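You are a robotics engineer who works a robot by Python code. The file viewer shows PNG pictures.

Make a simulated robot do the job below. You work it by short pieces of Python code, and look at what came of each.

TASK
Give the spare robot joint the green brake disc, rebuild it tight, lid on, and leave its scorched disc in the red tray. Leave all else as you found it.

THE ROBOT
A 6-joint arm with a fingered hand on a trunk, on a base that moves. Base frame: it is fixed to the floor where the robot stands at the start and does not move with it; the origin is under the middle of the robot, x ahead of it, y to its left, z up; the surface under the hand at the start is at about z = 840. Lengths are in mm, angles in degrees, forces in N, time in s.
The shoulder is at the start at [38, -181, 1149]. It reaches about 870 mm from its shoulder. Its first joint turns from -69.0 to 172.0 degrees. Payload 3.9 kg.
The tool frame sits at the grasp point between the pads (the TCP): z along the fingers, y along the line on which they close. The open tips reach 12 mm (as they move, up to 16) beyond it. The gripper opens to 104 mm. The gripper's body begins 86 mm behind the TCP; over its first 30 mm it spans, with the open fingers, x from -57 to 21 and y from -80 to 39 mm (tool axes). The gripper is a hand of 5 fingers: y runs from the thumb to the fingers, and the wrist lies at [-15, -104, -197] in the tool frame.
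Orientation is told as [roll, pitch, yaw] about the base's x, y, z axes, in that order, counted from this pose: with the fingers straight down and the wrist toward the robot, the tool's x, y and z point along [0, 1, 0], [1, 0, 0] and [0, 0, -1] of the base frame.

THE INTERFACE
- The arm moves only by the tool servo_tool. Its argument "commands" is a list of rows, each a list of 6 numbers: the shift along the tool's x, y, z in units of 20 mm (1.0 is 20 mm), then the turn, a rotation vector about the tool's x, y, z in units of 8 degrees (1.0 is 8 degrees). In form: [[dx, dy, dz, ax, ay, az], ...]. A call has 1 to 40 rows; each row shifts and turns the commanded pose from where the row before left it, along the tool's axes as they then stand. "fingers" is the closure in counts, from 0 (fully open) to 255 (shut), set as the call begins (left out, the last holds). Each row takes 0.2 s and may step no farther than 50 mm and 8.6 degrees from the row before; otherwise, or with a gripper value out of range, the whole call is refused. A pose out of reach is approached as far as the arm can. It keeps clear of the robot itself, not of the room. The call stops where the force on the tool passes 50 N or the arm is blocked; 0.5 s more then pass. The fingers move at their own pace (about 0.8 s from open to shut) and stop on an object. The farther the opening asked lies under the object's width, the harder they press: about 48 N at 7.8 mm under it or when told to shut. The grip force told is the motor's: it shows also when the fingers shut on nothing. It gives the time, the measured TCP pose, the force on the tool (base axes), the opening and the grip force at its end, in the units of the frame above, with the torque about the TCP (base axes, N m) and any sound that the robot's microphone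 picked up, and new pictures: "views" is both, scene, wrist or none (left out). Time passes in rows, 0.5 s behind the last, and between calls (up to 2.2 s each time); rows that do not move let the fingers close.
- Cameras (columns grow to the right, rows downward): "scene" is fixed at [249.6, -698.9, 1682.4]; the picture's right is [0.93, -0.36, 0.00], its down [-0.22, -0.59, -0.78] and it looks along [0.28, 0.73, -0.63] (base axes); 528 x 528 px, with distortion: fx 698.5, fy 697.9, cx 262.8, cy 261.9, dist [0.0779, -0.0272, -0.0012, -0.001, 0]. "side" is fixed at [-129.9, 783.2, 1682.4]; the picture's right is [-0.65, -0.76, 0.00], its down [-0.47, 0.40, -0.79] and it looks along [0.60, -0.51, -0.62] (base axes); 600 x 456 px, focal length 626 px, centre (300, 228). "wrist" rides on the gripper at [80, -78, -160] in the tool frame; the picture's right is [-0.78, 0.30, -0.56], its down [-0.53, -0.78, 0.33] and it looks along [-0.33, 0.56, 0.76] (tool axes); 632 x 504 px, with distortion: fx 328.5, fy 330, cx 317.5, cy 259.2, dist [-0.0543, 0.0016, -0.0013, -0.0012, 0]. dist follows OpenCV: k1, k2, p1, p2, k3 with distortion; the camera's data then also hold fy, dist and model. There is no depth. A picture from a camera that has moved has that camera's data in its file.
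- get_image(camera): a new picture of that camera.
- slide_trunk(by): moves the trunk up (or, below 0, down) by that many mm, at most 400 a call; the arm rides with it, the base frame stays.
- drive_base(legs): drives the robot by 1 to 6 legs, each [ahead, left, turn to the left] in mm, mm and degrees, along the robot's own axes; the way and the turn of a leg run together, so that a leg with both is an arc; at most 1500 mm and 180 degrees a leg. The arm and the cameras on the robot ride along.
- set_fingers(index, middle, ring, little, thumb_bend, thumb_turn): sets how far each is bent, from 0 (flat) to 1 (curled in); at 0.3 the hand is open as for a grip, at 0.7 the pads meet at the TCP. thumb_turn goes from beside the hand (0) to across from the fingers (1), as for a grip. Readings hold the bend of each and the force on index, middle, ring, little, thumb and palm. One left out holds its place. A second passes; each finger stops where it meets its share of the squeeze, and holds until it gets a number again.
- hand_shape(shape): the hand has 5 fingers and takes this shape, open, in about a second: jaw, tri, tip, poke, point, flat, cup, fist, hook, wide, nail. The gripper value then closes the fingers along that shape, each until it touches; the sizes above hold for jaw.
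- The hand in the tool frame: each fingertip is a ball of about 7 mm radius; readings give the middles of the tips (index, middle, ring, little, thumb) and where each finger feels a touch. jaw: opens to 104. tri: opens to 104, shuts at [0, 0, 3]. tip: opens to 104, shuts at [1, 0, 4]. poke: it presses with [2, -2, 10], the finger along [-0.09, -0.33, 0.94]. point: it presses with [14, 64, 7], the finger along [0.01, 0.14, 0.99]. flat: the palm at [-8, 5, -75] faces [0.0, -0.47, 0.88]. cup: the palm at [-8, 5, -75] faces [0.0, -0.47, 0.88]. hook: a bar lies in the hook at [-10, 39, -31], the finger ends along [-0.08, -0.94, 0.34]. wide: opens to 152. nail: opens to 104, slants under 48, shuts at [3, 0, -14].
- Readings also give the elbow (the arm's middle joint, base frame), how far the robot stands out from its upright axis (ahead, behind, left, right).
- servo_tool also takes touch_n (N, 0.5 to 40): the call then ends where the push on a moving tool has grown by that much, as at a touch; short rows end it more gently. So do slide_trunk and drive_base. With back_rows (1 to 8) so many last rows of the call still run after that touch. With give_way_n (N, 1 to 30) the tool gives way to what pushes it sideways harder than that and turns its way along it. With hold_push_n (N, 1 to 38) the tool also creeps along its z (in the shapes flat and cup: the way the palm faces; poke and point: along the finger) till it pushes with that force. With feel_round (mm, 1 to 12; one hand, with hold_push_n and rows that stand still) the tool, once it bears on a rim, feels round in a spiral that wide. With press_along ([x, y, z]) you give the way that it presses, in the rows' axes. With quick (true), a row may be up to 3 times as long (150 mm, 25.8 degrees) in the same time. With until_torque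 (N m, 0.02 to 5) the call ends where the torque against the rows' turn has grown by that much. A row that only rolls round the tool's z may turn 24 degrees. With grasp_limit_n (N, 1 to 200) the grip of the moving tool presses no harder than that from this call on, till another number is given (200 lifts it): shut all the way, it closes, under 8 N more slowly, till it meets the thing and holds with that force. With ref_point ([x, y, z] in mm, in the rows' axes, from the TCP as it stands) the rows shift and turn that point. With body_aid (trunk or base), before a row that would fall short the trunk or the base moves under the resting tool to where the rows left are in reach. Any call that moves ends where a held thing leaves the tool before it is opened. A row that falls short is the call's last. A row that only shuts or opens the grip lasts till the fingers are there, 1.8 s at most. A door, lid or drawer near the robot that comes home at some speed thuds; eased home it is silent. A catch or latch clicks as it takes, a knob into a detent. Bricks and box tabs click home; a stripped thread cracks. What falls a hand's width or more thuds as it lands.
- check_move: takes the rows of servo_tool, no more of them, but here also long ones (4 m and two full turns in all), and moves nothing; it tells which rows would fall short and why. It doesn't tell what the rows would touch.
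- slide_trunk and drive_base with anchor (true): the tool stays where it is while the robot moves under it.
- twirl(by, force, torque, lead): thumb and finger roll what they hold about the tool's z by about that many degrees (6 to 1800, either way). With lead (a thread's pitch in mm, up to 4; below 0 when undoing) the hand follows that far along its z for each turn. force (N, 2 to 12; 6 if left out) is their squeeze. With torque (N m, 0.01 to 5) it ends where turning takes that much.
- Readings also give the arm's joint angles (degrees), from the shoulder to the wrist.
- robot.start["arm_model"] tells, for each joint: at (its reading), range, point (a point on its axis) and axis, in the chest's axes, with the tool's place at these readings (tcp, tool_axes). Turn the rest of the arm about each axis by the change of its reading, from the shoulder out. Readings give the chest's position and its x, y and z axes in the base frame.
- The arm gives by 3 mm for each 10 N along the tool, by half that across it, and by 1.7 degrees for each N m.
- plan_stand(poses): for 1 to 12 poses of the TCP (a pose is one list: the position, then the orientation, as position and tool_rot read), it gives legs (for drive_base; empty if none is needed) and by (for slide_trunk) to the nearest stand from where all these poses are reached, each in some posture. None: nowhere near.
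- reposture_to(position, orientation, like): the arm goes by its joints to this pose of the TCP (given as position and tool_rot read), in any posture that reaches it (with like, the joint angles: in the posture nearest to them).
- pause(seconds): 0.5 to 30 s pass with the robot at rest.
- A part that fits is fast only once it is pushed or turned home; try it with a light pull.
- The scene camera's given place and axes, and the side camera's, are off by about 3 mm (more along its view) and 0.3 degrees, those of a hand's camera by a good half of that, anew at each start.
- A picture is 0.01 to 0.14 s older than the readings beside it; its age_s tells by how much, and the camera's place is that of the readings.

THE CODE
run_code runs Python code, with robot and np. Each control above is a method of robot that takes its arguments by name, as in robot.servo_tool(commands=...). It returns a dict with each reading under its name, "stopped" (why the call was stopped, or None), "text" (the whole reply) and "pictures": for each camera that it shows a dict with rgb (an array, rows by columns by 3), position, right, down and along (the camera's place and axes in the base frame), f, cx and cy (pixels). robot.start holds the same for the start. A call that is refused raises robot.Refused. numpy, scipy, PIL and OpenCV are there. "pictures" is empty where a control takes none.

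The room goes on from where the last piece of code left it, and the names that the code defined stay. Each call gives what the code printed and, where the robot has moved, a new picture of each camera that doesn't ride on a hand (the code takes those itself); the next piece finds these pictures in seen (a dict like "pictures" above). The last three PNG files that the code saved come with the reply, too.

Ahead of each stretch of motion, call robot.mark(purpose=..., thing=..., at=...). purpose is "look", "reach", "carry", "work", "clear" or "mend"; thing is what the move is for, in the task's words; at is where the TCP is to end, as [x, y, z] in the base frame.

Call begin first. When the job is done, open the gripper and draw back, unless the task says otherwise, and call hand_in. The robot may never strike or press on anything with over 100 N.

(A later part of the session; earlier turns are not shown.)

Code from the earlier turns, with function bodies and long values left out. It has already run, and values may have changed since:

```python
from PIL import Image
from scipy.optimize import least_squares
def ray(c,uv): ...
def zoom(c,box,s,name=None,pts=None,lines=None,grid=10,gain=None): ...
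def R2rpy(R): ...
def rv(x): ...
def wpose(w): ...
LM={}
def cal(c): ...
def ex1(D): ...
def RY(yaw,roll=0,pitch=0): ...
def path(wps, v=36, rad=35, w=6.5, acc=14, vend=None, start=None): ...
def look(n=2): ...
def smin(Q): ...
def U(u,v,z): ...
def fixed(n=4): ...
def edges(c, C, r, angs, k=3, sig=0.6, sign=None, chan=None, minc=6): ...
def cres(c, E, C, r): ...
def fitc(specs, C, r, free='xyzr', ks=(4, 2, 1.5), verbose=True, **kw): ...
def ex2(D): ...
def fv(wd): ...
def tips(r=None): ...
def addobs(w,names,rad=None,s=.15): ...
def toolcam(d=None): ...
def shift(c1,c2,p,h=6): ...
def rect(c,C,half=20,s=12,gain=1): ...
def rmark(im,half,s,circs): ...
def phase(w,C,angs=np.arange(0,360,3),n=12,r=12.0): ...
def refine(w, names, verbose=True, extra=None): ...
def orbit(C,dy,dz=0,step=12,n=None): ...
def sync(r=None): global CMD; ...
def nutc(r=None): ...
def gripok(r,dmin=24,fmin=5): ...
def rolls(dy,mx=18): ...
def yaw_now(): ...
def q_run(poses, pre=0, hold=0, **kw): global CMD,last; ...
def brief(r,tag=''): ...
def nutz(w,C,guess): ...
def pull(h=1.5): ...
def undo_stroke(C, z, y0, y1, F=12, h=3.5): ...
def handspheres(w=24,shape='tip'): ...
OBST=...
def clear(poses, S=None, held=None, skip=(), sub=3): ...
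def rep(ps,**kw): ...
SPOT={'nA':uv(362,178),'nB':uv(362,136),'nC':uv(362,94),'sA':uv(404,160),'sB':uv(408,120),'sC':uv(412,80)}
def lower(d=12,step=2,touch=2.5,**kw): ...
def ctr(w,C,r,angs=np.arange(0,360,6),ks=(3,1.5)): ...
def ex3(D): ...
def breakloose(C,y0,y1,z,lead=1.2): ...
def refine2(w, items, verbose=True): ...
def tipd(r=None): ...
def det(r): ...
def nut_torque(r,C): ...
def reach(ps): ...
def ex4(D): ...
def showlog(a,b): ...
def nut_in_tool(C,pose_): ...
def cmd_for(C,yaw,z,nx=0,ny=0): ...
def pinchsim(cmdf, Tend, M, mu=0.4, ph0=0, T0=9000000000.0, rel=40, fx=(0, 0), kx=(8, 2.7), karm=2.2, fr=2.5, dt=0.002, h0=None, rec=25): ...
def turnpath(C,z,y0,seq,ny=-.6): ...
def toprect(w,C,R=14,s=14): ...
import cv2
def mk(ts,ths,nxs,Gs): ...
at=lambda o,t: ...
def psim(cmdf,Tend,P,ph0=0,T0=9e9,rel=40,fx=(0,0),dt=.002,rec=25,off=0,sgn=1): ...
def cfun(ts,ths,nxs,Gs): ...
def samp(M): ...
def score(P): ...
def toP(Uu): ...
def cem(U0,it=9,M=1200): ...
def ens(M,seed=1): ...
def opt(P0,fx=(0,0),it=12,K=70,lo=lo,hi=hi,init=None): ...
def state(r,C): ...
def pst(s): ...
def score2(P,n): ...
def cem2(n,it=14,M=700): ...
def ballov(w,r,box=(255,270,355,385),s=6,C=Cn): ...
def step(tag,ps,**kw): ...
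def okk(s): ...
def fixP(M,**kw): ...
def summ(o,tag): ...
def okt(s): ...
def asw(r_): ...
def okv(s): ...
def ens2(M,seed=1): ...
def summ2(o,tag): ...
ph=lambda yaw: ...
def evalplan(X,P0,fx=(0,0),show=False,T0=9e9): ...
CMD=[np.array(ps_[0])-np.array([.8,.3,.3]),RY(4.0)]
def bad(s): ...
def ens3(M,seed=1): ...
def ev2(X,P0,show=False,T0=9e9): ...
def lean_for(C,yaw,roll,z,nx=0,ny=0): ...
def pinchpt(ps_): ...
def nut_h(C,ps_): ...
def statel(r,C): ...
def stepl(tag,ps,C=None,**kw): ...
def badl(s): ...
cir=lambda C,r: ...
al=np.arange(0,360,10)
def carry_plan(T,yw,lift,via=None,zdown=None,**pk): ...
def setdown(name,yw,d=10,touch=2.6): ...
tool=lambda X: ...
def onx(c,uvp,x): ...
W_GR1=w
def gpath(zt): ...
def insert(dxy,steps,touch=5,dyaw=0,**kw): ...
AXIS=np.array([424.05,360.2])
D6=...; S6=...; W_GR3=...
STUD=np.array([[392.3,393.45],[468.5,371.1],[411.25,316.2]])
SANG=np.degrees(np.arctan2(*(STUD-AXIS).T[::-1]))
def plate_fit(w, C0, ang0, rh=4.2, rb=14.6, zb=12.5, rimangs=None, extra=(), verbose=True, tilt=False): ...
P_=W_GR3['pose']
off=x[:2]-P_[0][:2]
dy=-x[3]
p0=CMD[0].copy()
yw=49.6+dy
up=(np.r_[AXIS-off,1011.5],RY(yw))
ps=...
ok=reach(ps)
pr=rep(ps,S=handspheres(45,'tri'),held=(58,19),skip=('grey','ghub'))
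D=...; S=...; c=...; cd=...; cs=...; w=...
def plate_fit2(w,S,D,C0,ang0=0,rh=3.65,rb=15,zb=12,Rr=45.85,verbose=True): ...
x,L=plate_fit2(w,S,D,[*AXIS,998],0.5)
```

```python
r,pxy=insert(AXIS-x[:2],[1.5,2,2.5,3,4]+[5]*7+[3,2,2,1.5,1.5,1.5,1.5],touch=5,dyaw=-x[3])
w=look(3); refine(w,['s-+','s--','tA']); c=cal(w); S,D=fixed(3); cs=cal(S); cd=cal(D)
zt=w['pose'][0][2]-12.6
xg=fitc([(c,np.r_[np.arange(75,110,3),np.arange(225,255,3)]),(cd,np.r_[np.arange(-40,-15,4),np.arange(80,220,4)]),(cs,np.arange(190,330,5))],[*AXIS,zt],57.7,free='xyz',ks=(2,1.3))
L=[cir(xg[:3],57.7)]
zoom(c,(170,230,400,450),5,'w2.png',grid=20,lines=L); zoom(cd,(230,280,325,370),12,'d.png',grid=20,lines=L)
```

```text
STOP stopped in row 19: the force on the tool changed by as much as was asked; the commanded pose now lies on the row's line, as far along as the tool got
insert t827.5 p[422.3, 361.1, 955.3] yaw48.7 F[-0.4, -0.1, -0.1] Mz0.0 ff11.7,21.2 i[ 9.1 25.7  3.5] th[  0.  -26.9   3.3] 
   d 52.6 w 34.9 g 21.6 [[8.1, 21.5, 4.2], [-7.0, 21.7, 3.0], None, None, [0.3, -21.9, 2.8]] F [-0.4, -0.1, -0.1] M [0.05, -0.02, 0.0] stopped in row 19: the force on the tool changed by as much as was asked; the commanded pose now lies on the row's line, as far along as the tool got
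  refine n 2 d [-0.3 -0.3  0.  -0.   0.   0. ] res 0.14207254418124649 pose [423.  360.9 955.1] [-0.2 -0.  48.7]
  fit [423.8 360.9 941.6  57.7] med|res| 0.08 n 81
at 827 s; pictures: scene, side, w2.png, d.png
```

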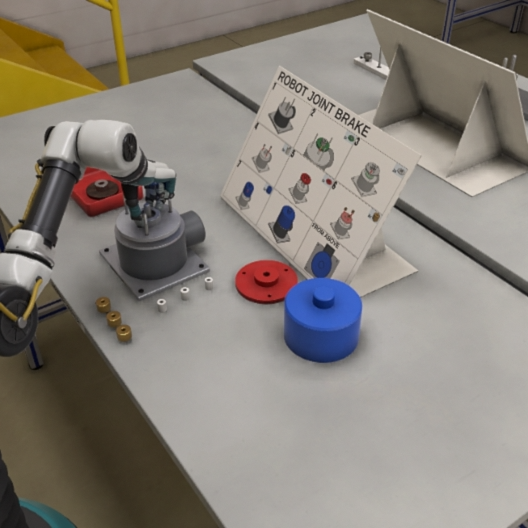

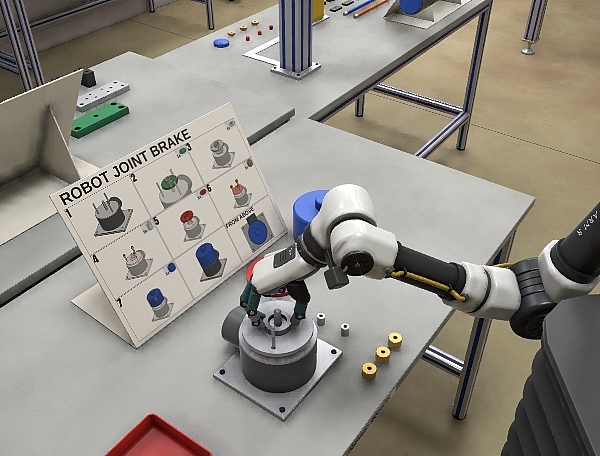

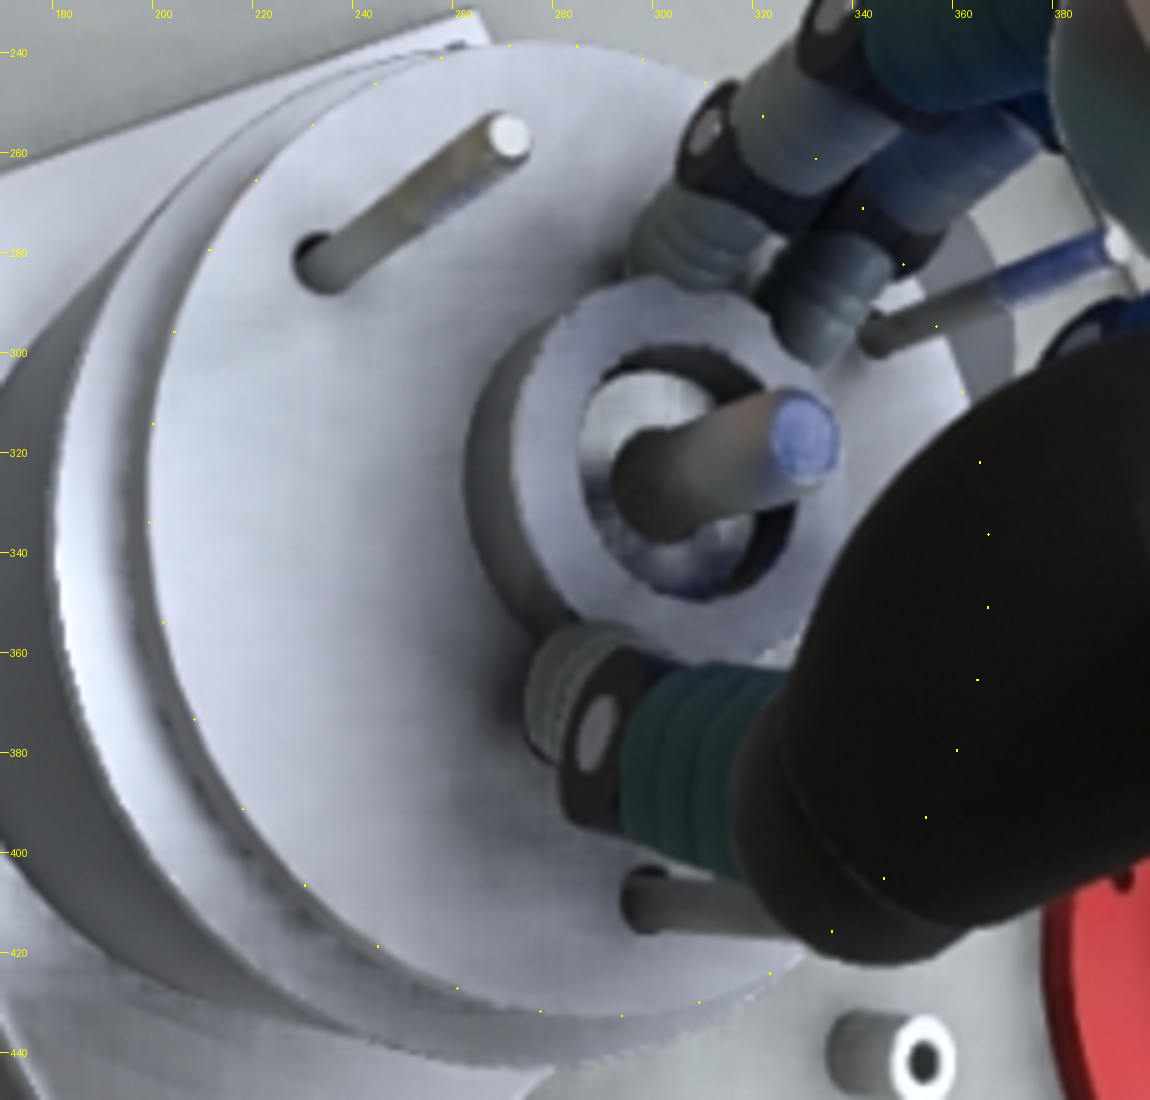

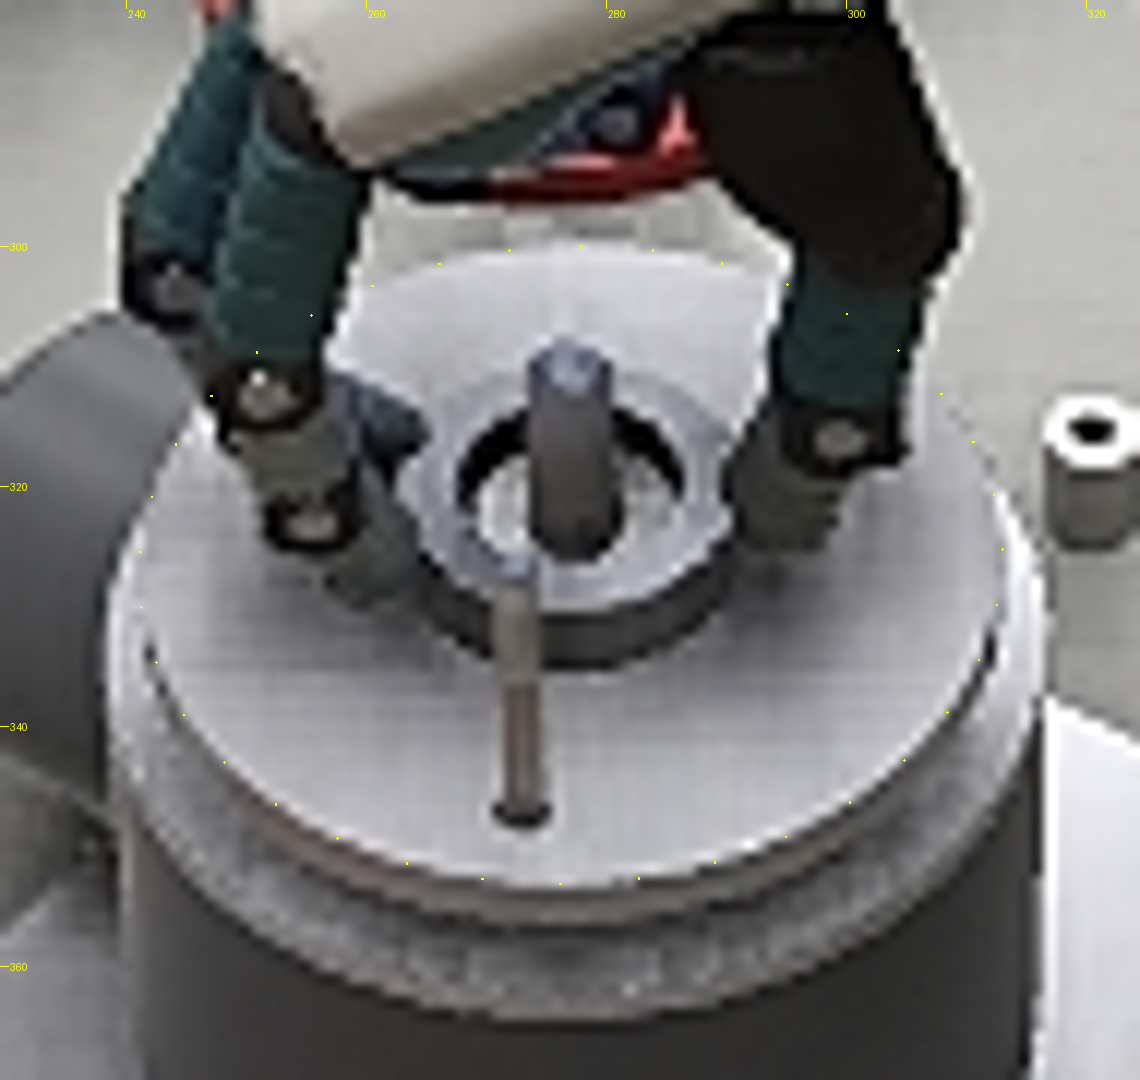

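```python
OBST['grey']=(*AXIS,58,942.5); OBST['ghub']=(*AXIS,22.5,955)
for k in ('disc','dhub'): del OBST[k]
CMD[0]=w['pose'][0].copy(); CMD[1]=RY(48.7); p0=CMD[0].copy(); top=p0+[0,0,62]
robot.mark(purpose='clear',thing='grey plate',at=[float(x) for x in top])
r=q_run(path([(top,None)],v=24,acc=10,vend=12),pre=1,fingers=fv(55)); brief(r,'up')
def sp_meas(w,xy,z=861.5):
    c=cal(w); x=fitc([(c,al)],[*xy,z],7.3,free='xy',ks=(4,2,1.3),verbose=False); x2=fitc([(c,al)],[*x[:2],z],3.5,free='xy',ks=(1.5,1),verbose=False)
    return (x[:2]+x2[:2])/2
def to_spacer(name,yw,via):
    xy=SPOT[name+'m']; g=cmd_for(xy,yw,859.8,-.3,0); up=(g[0]+[0,0,22],g[1])
    ps=path(via+[(up[0]+[0,0,25],yw),up],rad=[14]*(len(via)-1)+[40,14],w=7.5,vend=4)
    ok=reach(ps); pr=rep(ps,S=handspheres(27,'tri'),skip=('p'+name,'grey','ghub'))
    if not(ok[0] and pr[:,4].min()>25): print(ok); return None
    r=q_run(ps,hold=1,fingers=fv(27)); brief(r,'over')
    w=look(2); P_=wpose(w); m=sp_meas(w,xy); CMD[0]=P_[0].copy(); g=cmd_for(m,yw,859.8,-.3,0); print('  seen',m,'move',g[0]-CMD[0])
    r=q_run(path([g],v=10,acc=6,vend=3),hold=1); brief(r,'down')
    w=look(2); P_=wpose(w); m=sp_meas(w,m); e=(np.r_[m,861.5]-P_[0])@P_[1]; print('  in tool',e)
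    return w,e
robot.mark(purpose='reach',thing='first spacer to go back',at=[*map(float,SPOT['sCm']),860.])
res=to_spacer('sC',30,[(U(455,142,1015),36)])
if res:
    w,e=res; zoom(w,(250,260,380,390),8,'w2.png',grid=20)
```

```text
up t829.7 p[423.6, 360.5, 1015.5] yaw48.7 F[0.1, 0.7, 0.3] Mz-0.02 ff0.0,0.0 i[ 8.2 35.1  4. ] th[  0.5 -35.4   2.8] 
rows 10 margin 12.0 smin 40.0 dq 12.0 [(17.7, 'stC', [419.0, 328.0, 1016.0]), (19.7, 'psA', [405.0, 224.0, 882.0]), (26.6, 'stB', [423.0, 358.0, 1017.0]), (29.6, 'shaft', [420.0, 336.0, 1017.0])]
over t832.5 p[404.2, 225.3, 882.9] yaw30.3 F[0.4, -0.9, 0.8] Mz0.01 ff0.0,0.0 i[ 9.7 21.4  3.4] th[  1.1 -21.    3.3] 
  seen [406.  224.4] move [  1.2  -0.1 -22.9]
down t833.7 p[406.3, 224.2, 858.5] yaw30.3 F[-0.5, -0.6, 0.3] Mz0.01 ff0.0,0.0 i[ 9.7 21.4  3.4] th[  1.1 -21.    3.3] 
  in tool [ 0.  -0.7 -3.3]
at 834 s; pictures: scene, side, w2.png
```

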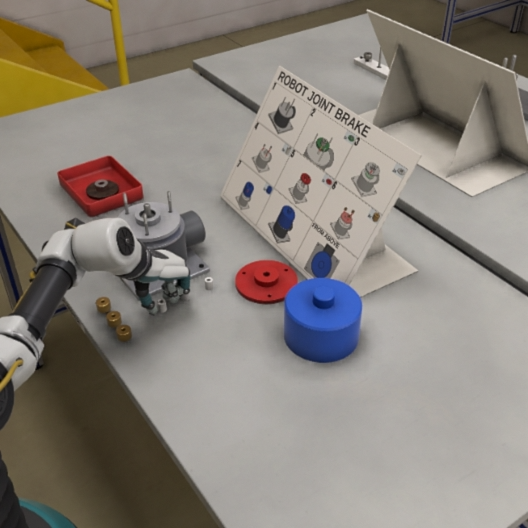

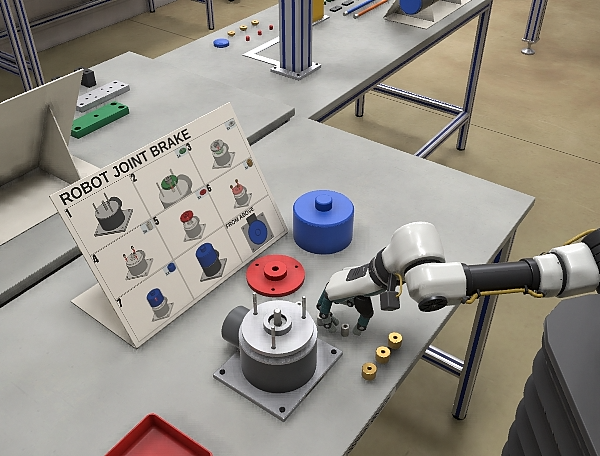

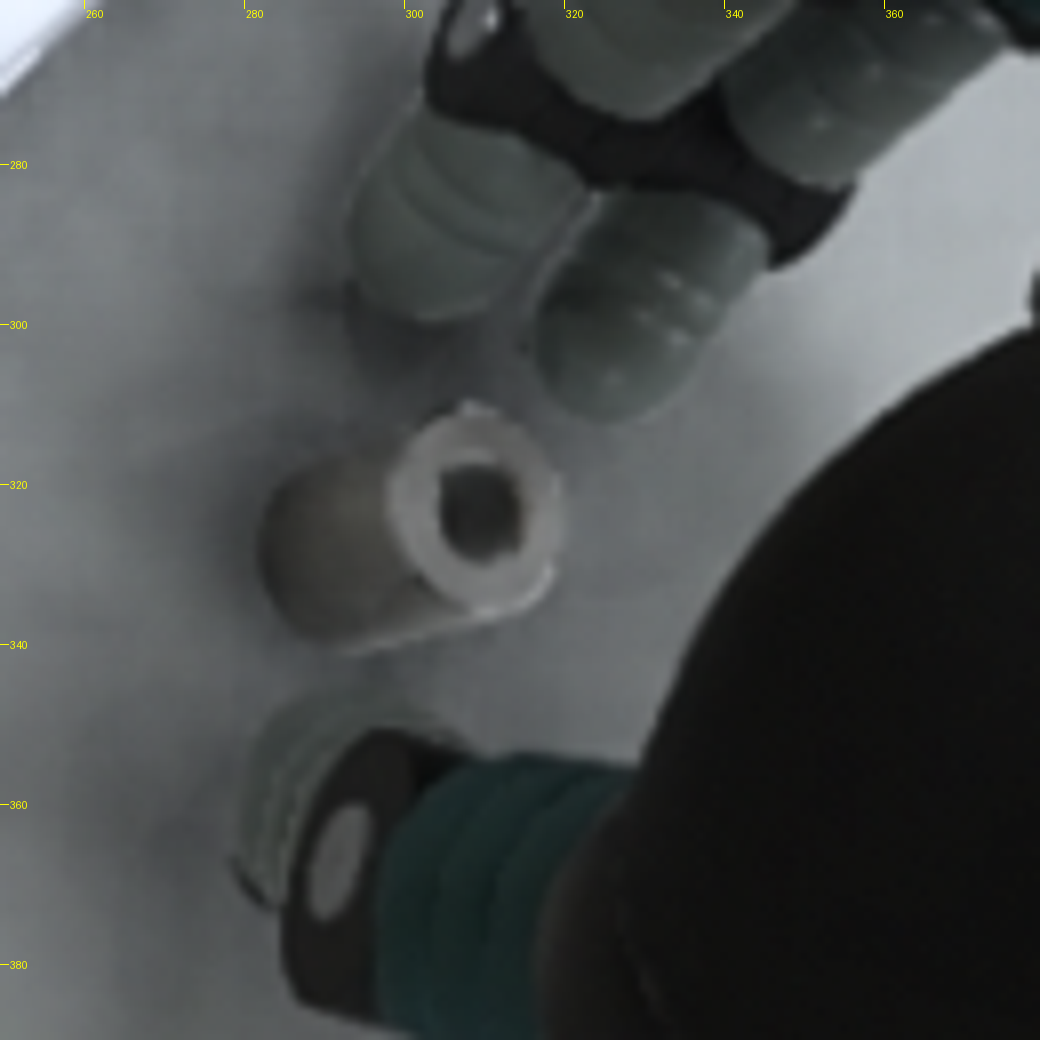

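```python
def sp_inhand(w,ztop_tool,H=18.9,show=None):
    c=cal(w); p,R=w.get('pose') or wpose(w); yw=R2rpy(R)[2]; T=p+R@np.array([-.3,0,ztop_tool]); B=p+R@np.array([-.3,0,ztop_tool+H])
    t=fitc([(c,np.arange(0,360,10))],T,3.5,free='xy',ks=(3,1.5,1),verbose=False)
    b=fitc([(c,yw+np.arange(65,185,5))],np.r_[t[:2],B[2]],7.3,free='xy',ks=(3,1.5,1),verbose=False,minc=2)
    if show: zoom(c,(260,280,360,380),10,show,grid=20,lines=[cir(t[:3],3.5),cir(t[:3],7.3),cir(b[:3],7.3)],gain=.7)
    print('  top',t[:3],'bottom',b[:3],'in tool',(t[:3]-p)@R,(b[:3]-p)@R); return t[:3],b[:3]
zt_=e[2]; t_,b_=sp_inhand(w,zt_)
def spacer_to(stud,yw,zt_,via):
    r=q_run([],hold=2,fingers=255,grasp_limit_n=9); brief(r,'grip'); det(r)
    if tipd(r)<15: return None
    w=look(2); CMD[0]=wpose(w)[0].copy(); t_,b_=sp_inhand(w,zt_); p,R=wpose(w); bt=(b_-p)@R
    up=cmd_for(stud,yw,987.7+4.5+bt[2],bt[0],bt[1]); p0=CMD[0].copy()
    ps=path([(p0+[0,0,40],None)]+via+[(up[0]+[0,0,20],yw),(up[0]+[0,0,8],yw),up],rad=[18]+[40]*len(via)+[12,4],w=7.5,vend=3)
    ok=reach(ps); pr=rep(ps[1:],S=handspheres(16,'tri'),held=(7.5,17),skip=('grey','ghub'))
    if not(ok[0] and pr[:,4].min()>25): print(ok); return None
    robot.mark(purpose='carry',thing='spacer: onto its stud',at=[float(up[0][0]),float(up[0][1]),959.])
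    r=q_run(ps,hold=2); brief(r,'over'); det(r)
    w=look(3); refine(w,['s-+','s--','s++','s+-','tA','tB','tC']); return w
del OBST['psC']
w=spacer_to(STUD[2],-6,zt_,[(U(455,145,1015),8)])
if w:
    t_,b_=sp_inhand(w,zt_,show='w2.png'); c=cal(w); print('error',b_[:2]-STUD[2])
    S,D=fixed(4); cs=cal(S); cd=cal(D); L=[cir(t_,7.3),cir(b_,7.3)]
    Image.fromarray(w['rgb']).save('w.png'); zoom(cs,(120,175,175,230),16,'s.png',grid=20,lines=L,pts=[LM['tC']])
```

```text
top [405.5 224.  861.5] bottom [405.3 224.4 842.6] in tool [ 0.  -0.7 -3.3] [ 0.4 -0.7 15.6]
grip t835.3 p[406.3, 224.0, 858.6] yaw30.3 F[-0.19, 0.08, 0.06] Mz-0.01 ff3.8,7.6 i[ 9.8 12.2  4.1] th[ 0.1 -8.9  3.5] 
   d 21.1 w 6.3 g 6.4 [[6.0, 8.2, 3.5], [-5.9, 7.2, 4.6], None, None, [0.0, -2.9, 2.9]] F [0.0, -1.3, 0.4] M [-0.02, -0.02, -0.01] None
  top [407.3 222.7 861.6] bottom [407.1 221.4 842.7] in tool [-1.8  0.2 -3.3] [-2.9 -0.7 15.6]
rows 10 margin 13.0 smin 57.0 dq 11.0 [(2.8, 'stC', [412.0, 319.0, 1008.0]), (15.2, 'psA', [406.0, 224.0, 868.0]), (29.8, 'shaft', [412.0, 319.0, 1020.0]), (34.3, 'housing', [406.0, 226.0, 898.0])]
over t838.6 p[412.3, 318.2, 1007.4] yaw-5.9 F[0.0, -0.26, -0.33] Mz0.01 ff2.9,5.2 i[ 8.7 11.   4. ] th[-0.5 -9.8  2.9] 
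   d 20.8 w 5.5 g 6.4 [[5.7, 7.4, 3.6], [-5.9, 6.0, 3.7], None, None, [0.1, -4.2, 2.5]] F [-0.2, -0.1, -0.4] M [-0.02, -0.01, 0.01] None
  refine n 3 d [-0.2  1.   0.2  0.   0.  -0. ] res 0.6962546367566347 pose [ 411.7  319.9 1007.7] [-0.2 -0.2 -5.8]
  top [ 411.2  318.6 1011. ] bottom [413.8 320.6 992.1] in tool [-1.4 -0.3 -3.3] [ 0.9  1.9 15.6]
error [2.5 4.4]
at 839 s; pictures: scene, side, w2.png, w.png, s.png
```

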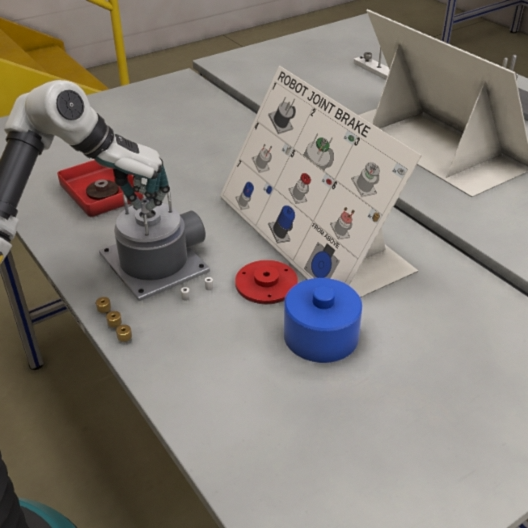

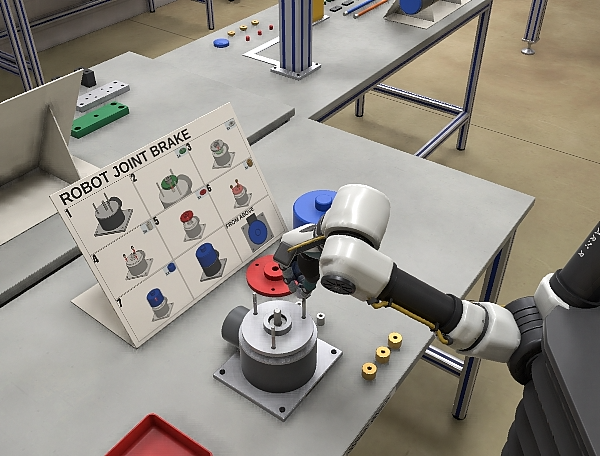

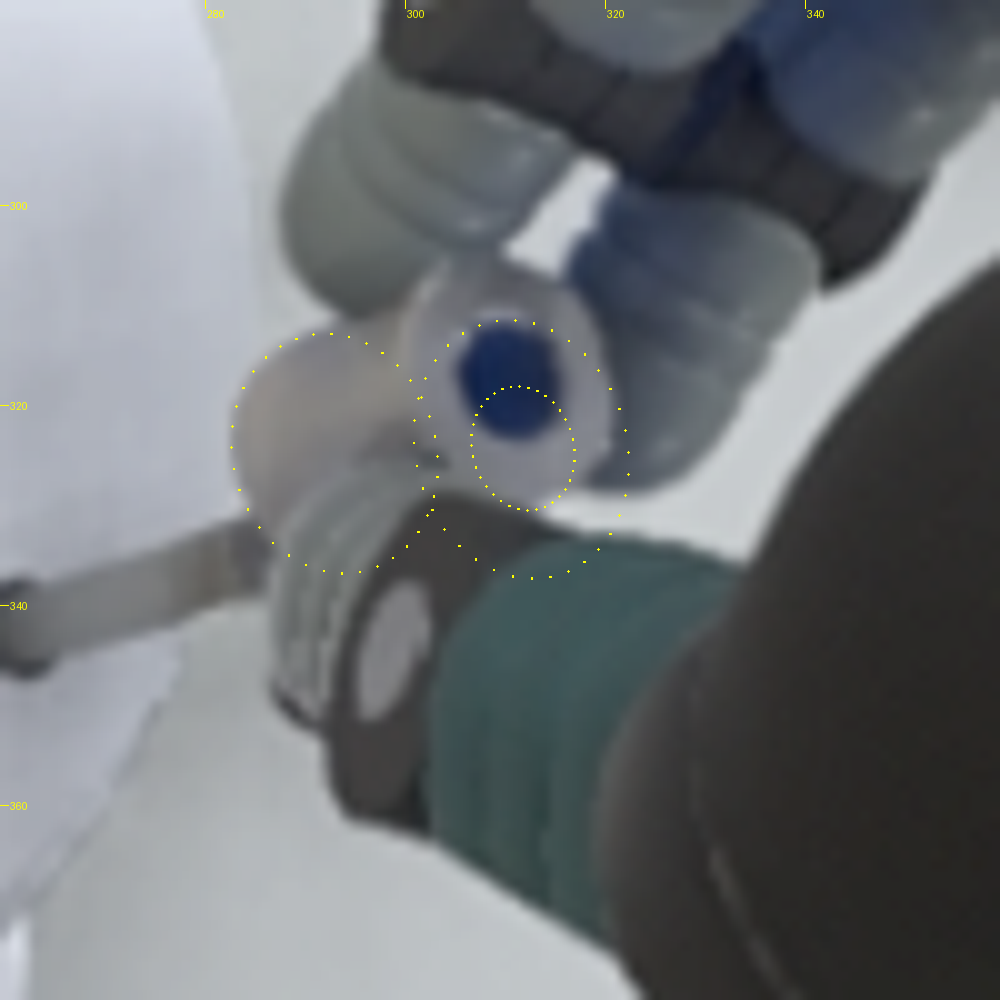

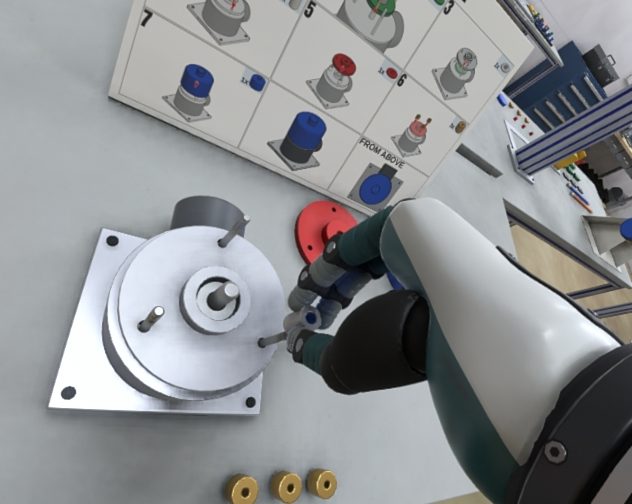

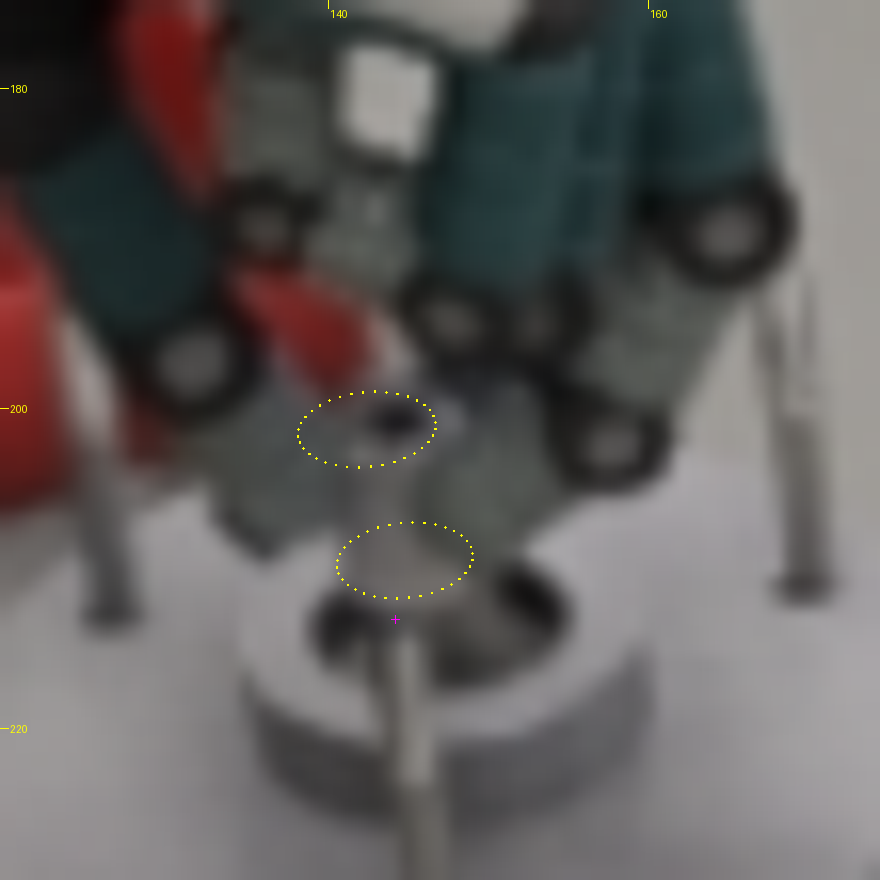

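```python
def bore_init(c,T,rb,ro,span=5):
    # best place for a dark disc inside a lighter ring, in the plane of T
    s=4; half=span+ro+1; im=np.array(rect(c,T,half,s)).astype(float).mean(2); n=im.shape[0]; yy,xx=np.mgrid[-int(ro*s):int(ro*s)+1,-int(ro*s):int(ro*s)+1]; rr=np.hypot(xx,yy)/s
    k1=(rr<rb-.5).astype(float); k2=((rr>rb+.5)&(rr<rb+2.2)).astype(float); K=k2/k2.sum()-k1/k1.sum()
    sc=cv2.filter2D(np.log(im+10),-1,K); m=np.zeros_like(sc,bool); a=int((half-span)*s); m[a:n-a,a:n-a]=True; sc[~m]=-9
    iy,ix=np.unravel_index(sc.argmax(),sc.shape); return np.array([T[0]+(ix+.5)/s-half,T[1]-(iy+.5)/s+half,T[2]])
def sp_inhand(w,ztop_tool,H=18.9,show=None):
    c=cal(w); p,R=w.get('pose') or wpose(w); yw=R2rpy(R)[2]; T=bore_init(c,p+R@np.array([-.3,1,ztop_tool]),3.5,7.3)
    t=fitc([(c,np.arange(0,360,10))],T,3.5,free='xy',ks=(1.5,1),verbose=False)
    b=fitc([(c,yw+np.arange(50,160,5))],t[:3]-[0,0,H],7.3,free='xy',ks=(2.5,1.5,1),verbose=False,minc=2)
    if show: zoom(c,(260,280,360,380),10,show,grid=20,lines=[cir(t[:3],3.5),cir(t[:3],7.3),cir(b[:3],7.3)],gain=.7)
    print('  top',t[:3],'bottom',b[:3],'in tool',(t[:3]-p)@R,(b[:3]-p)@R); return t[:3],b[:3]
t_,b_=sp_inhand(w,zt_,show='w2.png'); print('error',b_[:2]-STUD[2],t_[:2]-STUD[2])
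L=[cir(t_,7.3),cir(b_,7.3),cir(t_,3.5)]
zoom(cs,(125,185,165,225),22,'s.png',grid=20,lines=L,pts=[LM['tC']],gain=.7); zoom(cd,(280,265,325,310),20,'d.png',grid=20,lines=L,pts=[LM['tC']],gain=.7)
```

```text
top [ 414.6  320.3 1011. ] bottom [413.8 320.6 992.1] in tool [ 0.6  2.8 -3.3] [ 0.9  1.9 15.6]
error [2.5 4.4] [3.3 4.1]
at 839 s; pictures: w2.png, s.png, d.png
```

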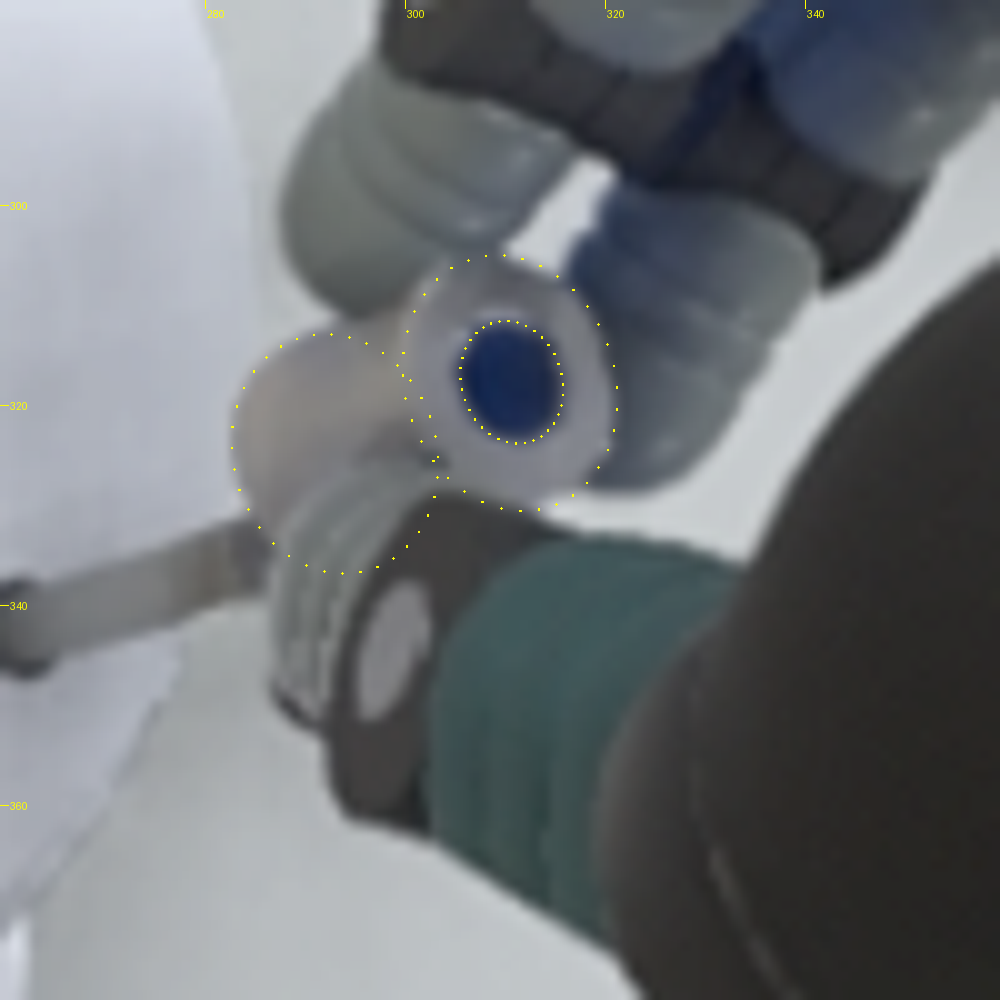

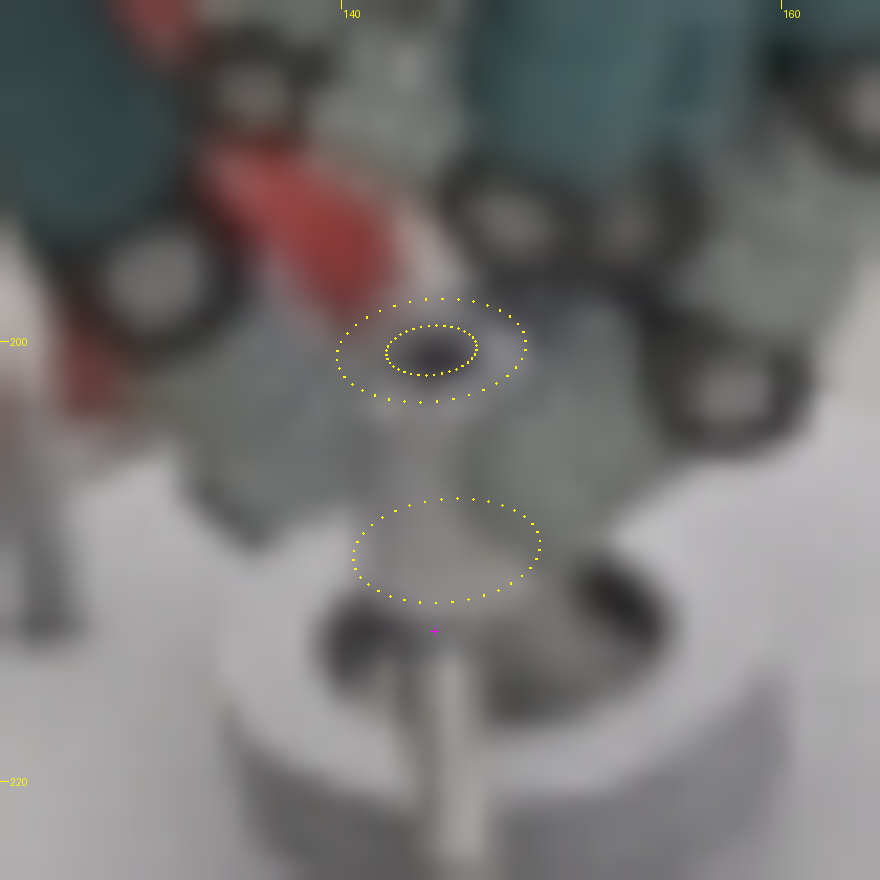

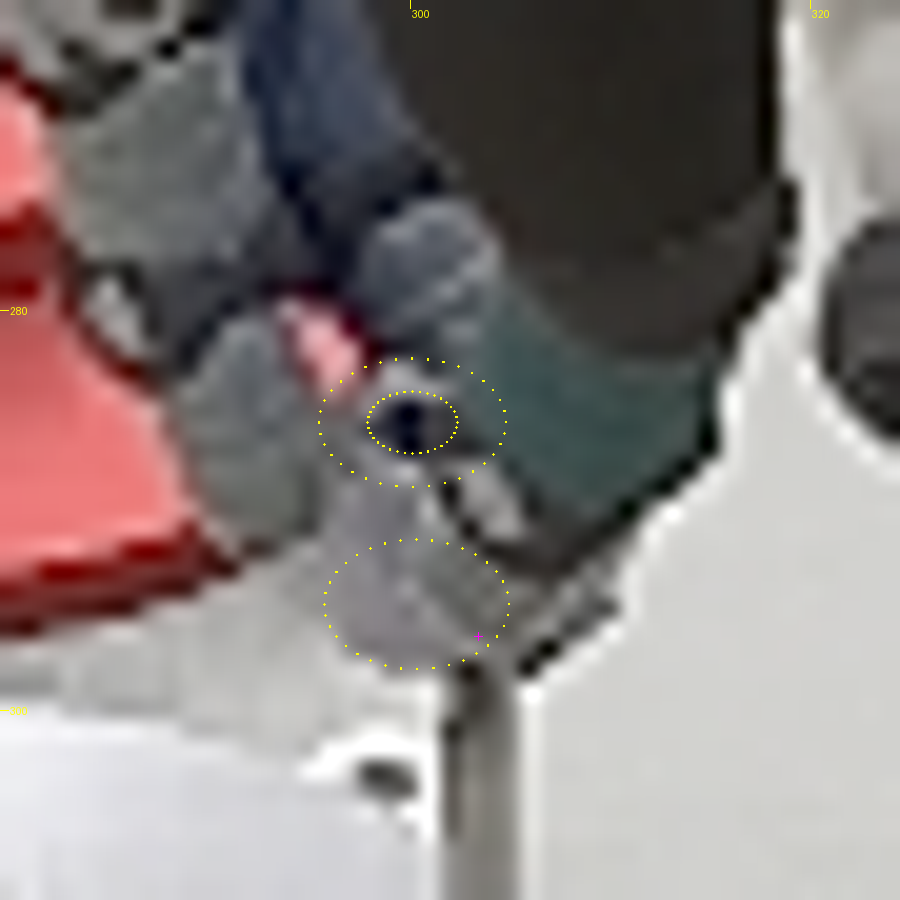

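```python
def nudge(dxy,dz):
    r=q_run([(CMD[0]+np.r_[dxy,-dz],CMD[1])],hold=1); brief(r,'nudge')
    w=look(3); refine(w,['s-+','s--','s++','s+-','tA','tB','tC']); return w
w=nudge(STUD[2]-b_[:2]-[.1,-.1],1.5)
t_,b_=sp_inhand(w,zt_,show='w2.png'); err=b_[:2]-STUD[2]; print('error',err)
def slide_sp(err,zb):
    d=zb-942.3; n=int((d-14-7)//5); rest=d-14-5*n
    return insert(-err*.8,[1.5,2,3,3.5,4]+[5]*n+[rest*.55,rest*.3,rest*.15+.6,1.3,1.3,1.3,1.3],touch=3.5)
if np.linalg.norm(err)<1.6:
    r,pxy=slide_sp(err,b_[2])
    w=look(3); refine(w,['s-+','s--','s++','s+-','tA','tB']); Image.fromarray(w['rgb']).save('w.png')
```

```text
nudge t839.2 p[408.4, 315.5, 1006.6] yaw-5.9 F[0.2, -0.8, -0.1] Mz0.03 ff3.1,5.2 i[ 8.7 11.   4. ] th[-0.5 -9.8  2.9] 
  refine n 3 d [-0.2 -0.4 -0.  -0.   0.   0. ] res 0.529153365287236 pose [ 408.6  315.1 1005.9] [-0.2 -0.2 -5.9]
  top [ 411.4  315.5 1009.2] bottom [410.5 315.8 990.3] in tool [ 0.7  2.8 -3.3] [ 0.9  1.8 15.6]
error [-0.8 -0.4]
  STOP stopped in row 8: the force on the tool changed by as much as was asked; the commanded pose now lies on the row's line, as far along as the tool got
insert t841.2 p[411.4, 314.4, 989.2] yaw-5.8 F[-0.9, 0.6, -1.4] Mz0.01 ff4.0,6.7 i[ 8.8 10.4  2.8] th[ -0.7 -10.8   3.9] 
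   d 21.2 w 7.2 g 8.0 [[5.2, 7.3, 3.4], [-5.8, 5.4, 4.1], None, None, [-0.4, -4.7, 2.7]] F [-0.9, 0.6, -1.4] M [0.02, -0.02, 0.01] stopped in row 8: the force on the tool changed by as much as was asked; the commanded pose now lies on the row's line, as far along as the tool got
  refine n 3 d [-1.   0.3 -0.1  0.   0.   0. ] res 0.40779735968961006 pose [409.9 315.7 989.1] [-0.2 -0.1 -5.8]
at 841 s; pictures: scene, side, w2.png, w.png
```

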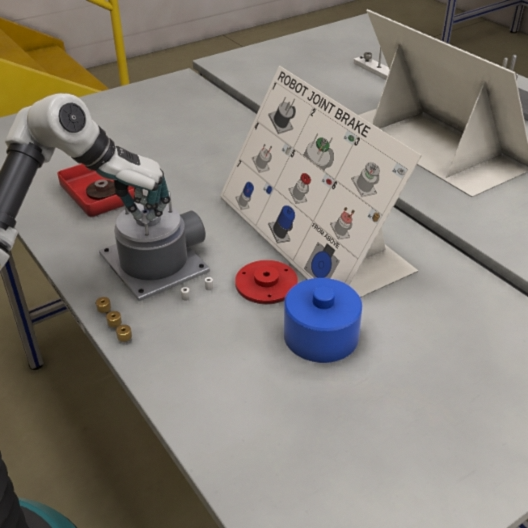

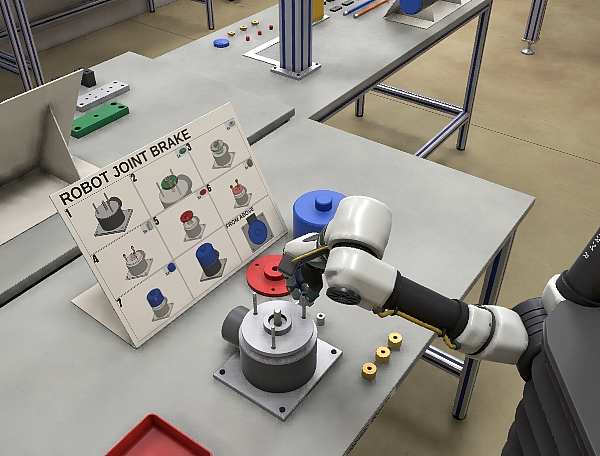

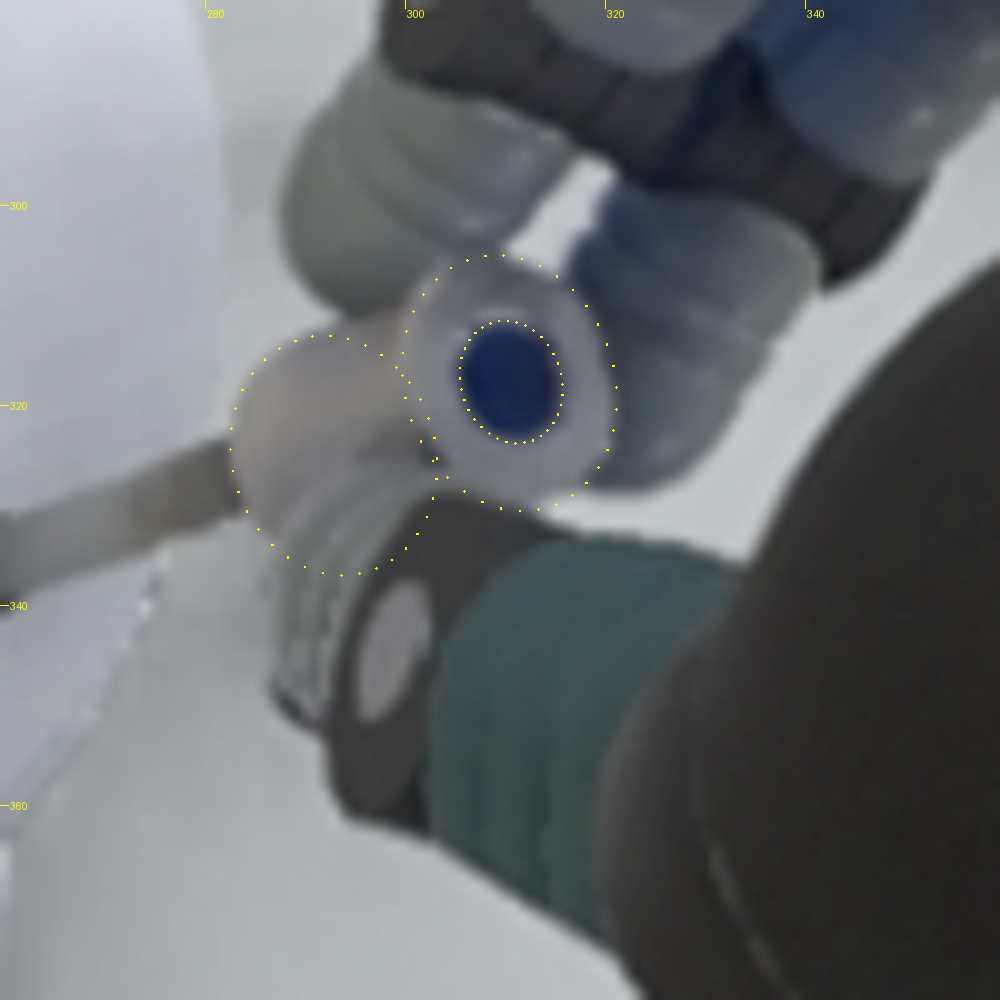

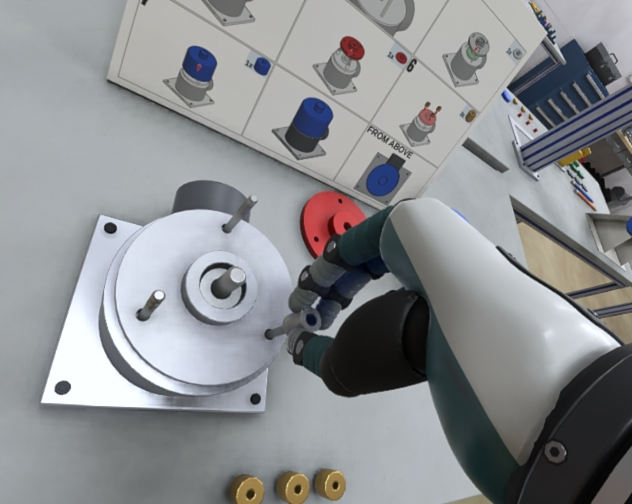

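```python
t_,b_=sp_inhand(w,zt_,show='w2.png'); print('error',b_[:2]-STUD[2],t_[:2]-STUD[2])
S,D=fixed(4); cs=cal(S); cd=cal(D); L=[cir(t_,7.3),cir(b_,7.3),cir(t_,3.5)]
zoom(cs,(125,195,165,240),20,'s.png',grid=20,lines=L,pts=[LM['tC']],gain=.7); zoom(cd,(280,275,325,320),20,'d.png',grid=20,lines=L,pts=[LM['tC']],gain=.7)
```

```text
top [411.9 315.7 992.4] bottom [411.4 316.7 973.5] in tool [ 0.2  2.  -3.3] [ 1.2  1.3 15.6]
error [0.1 0.5] [ 0.7 -0.5]
at 841 s; pictures: w2.png, s.png, d.png
```

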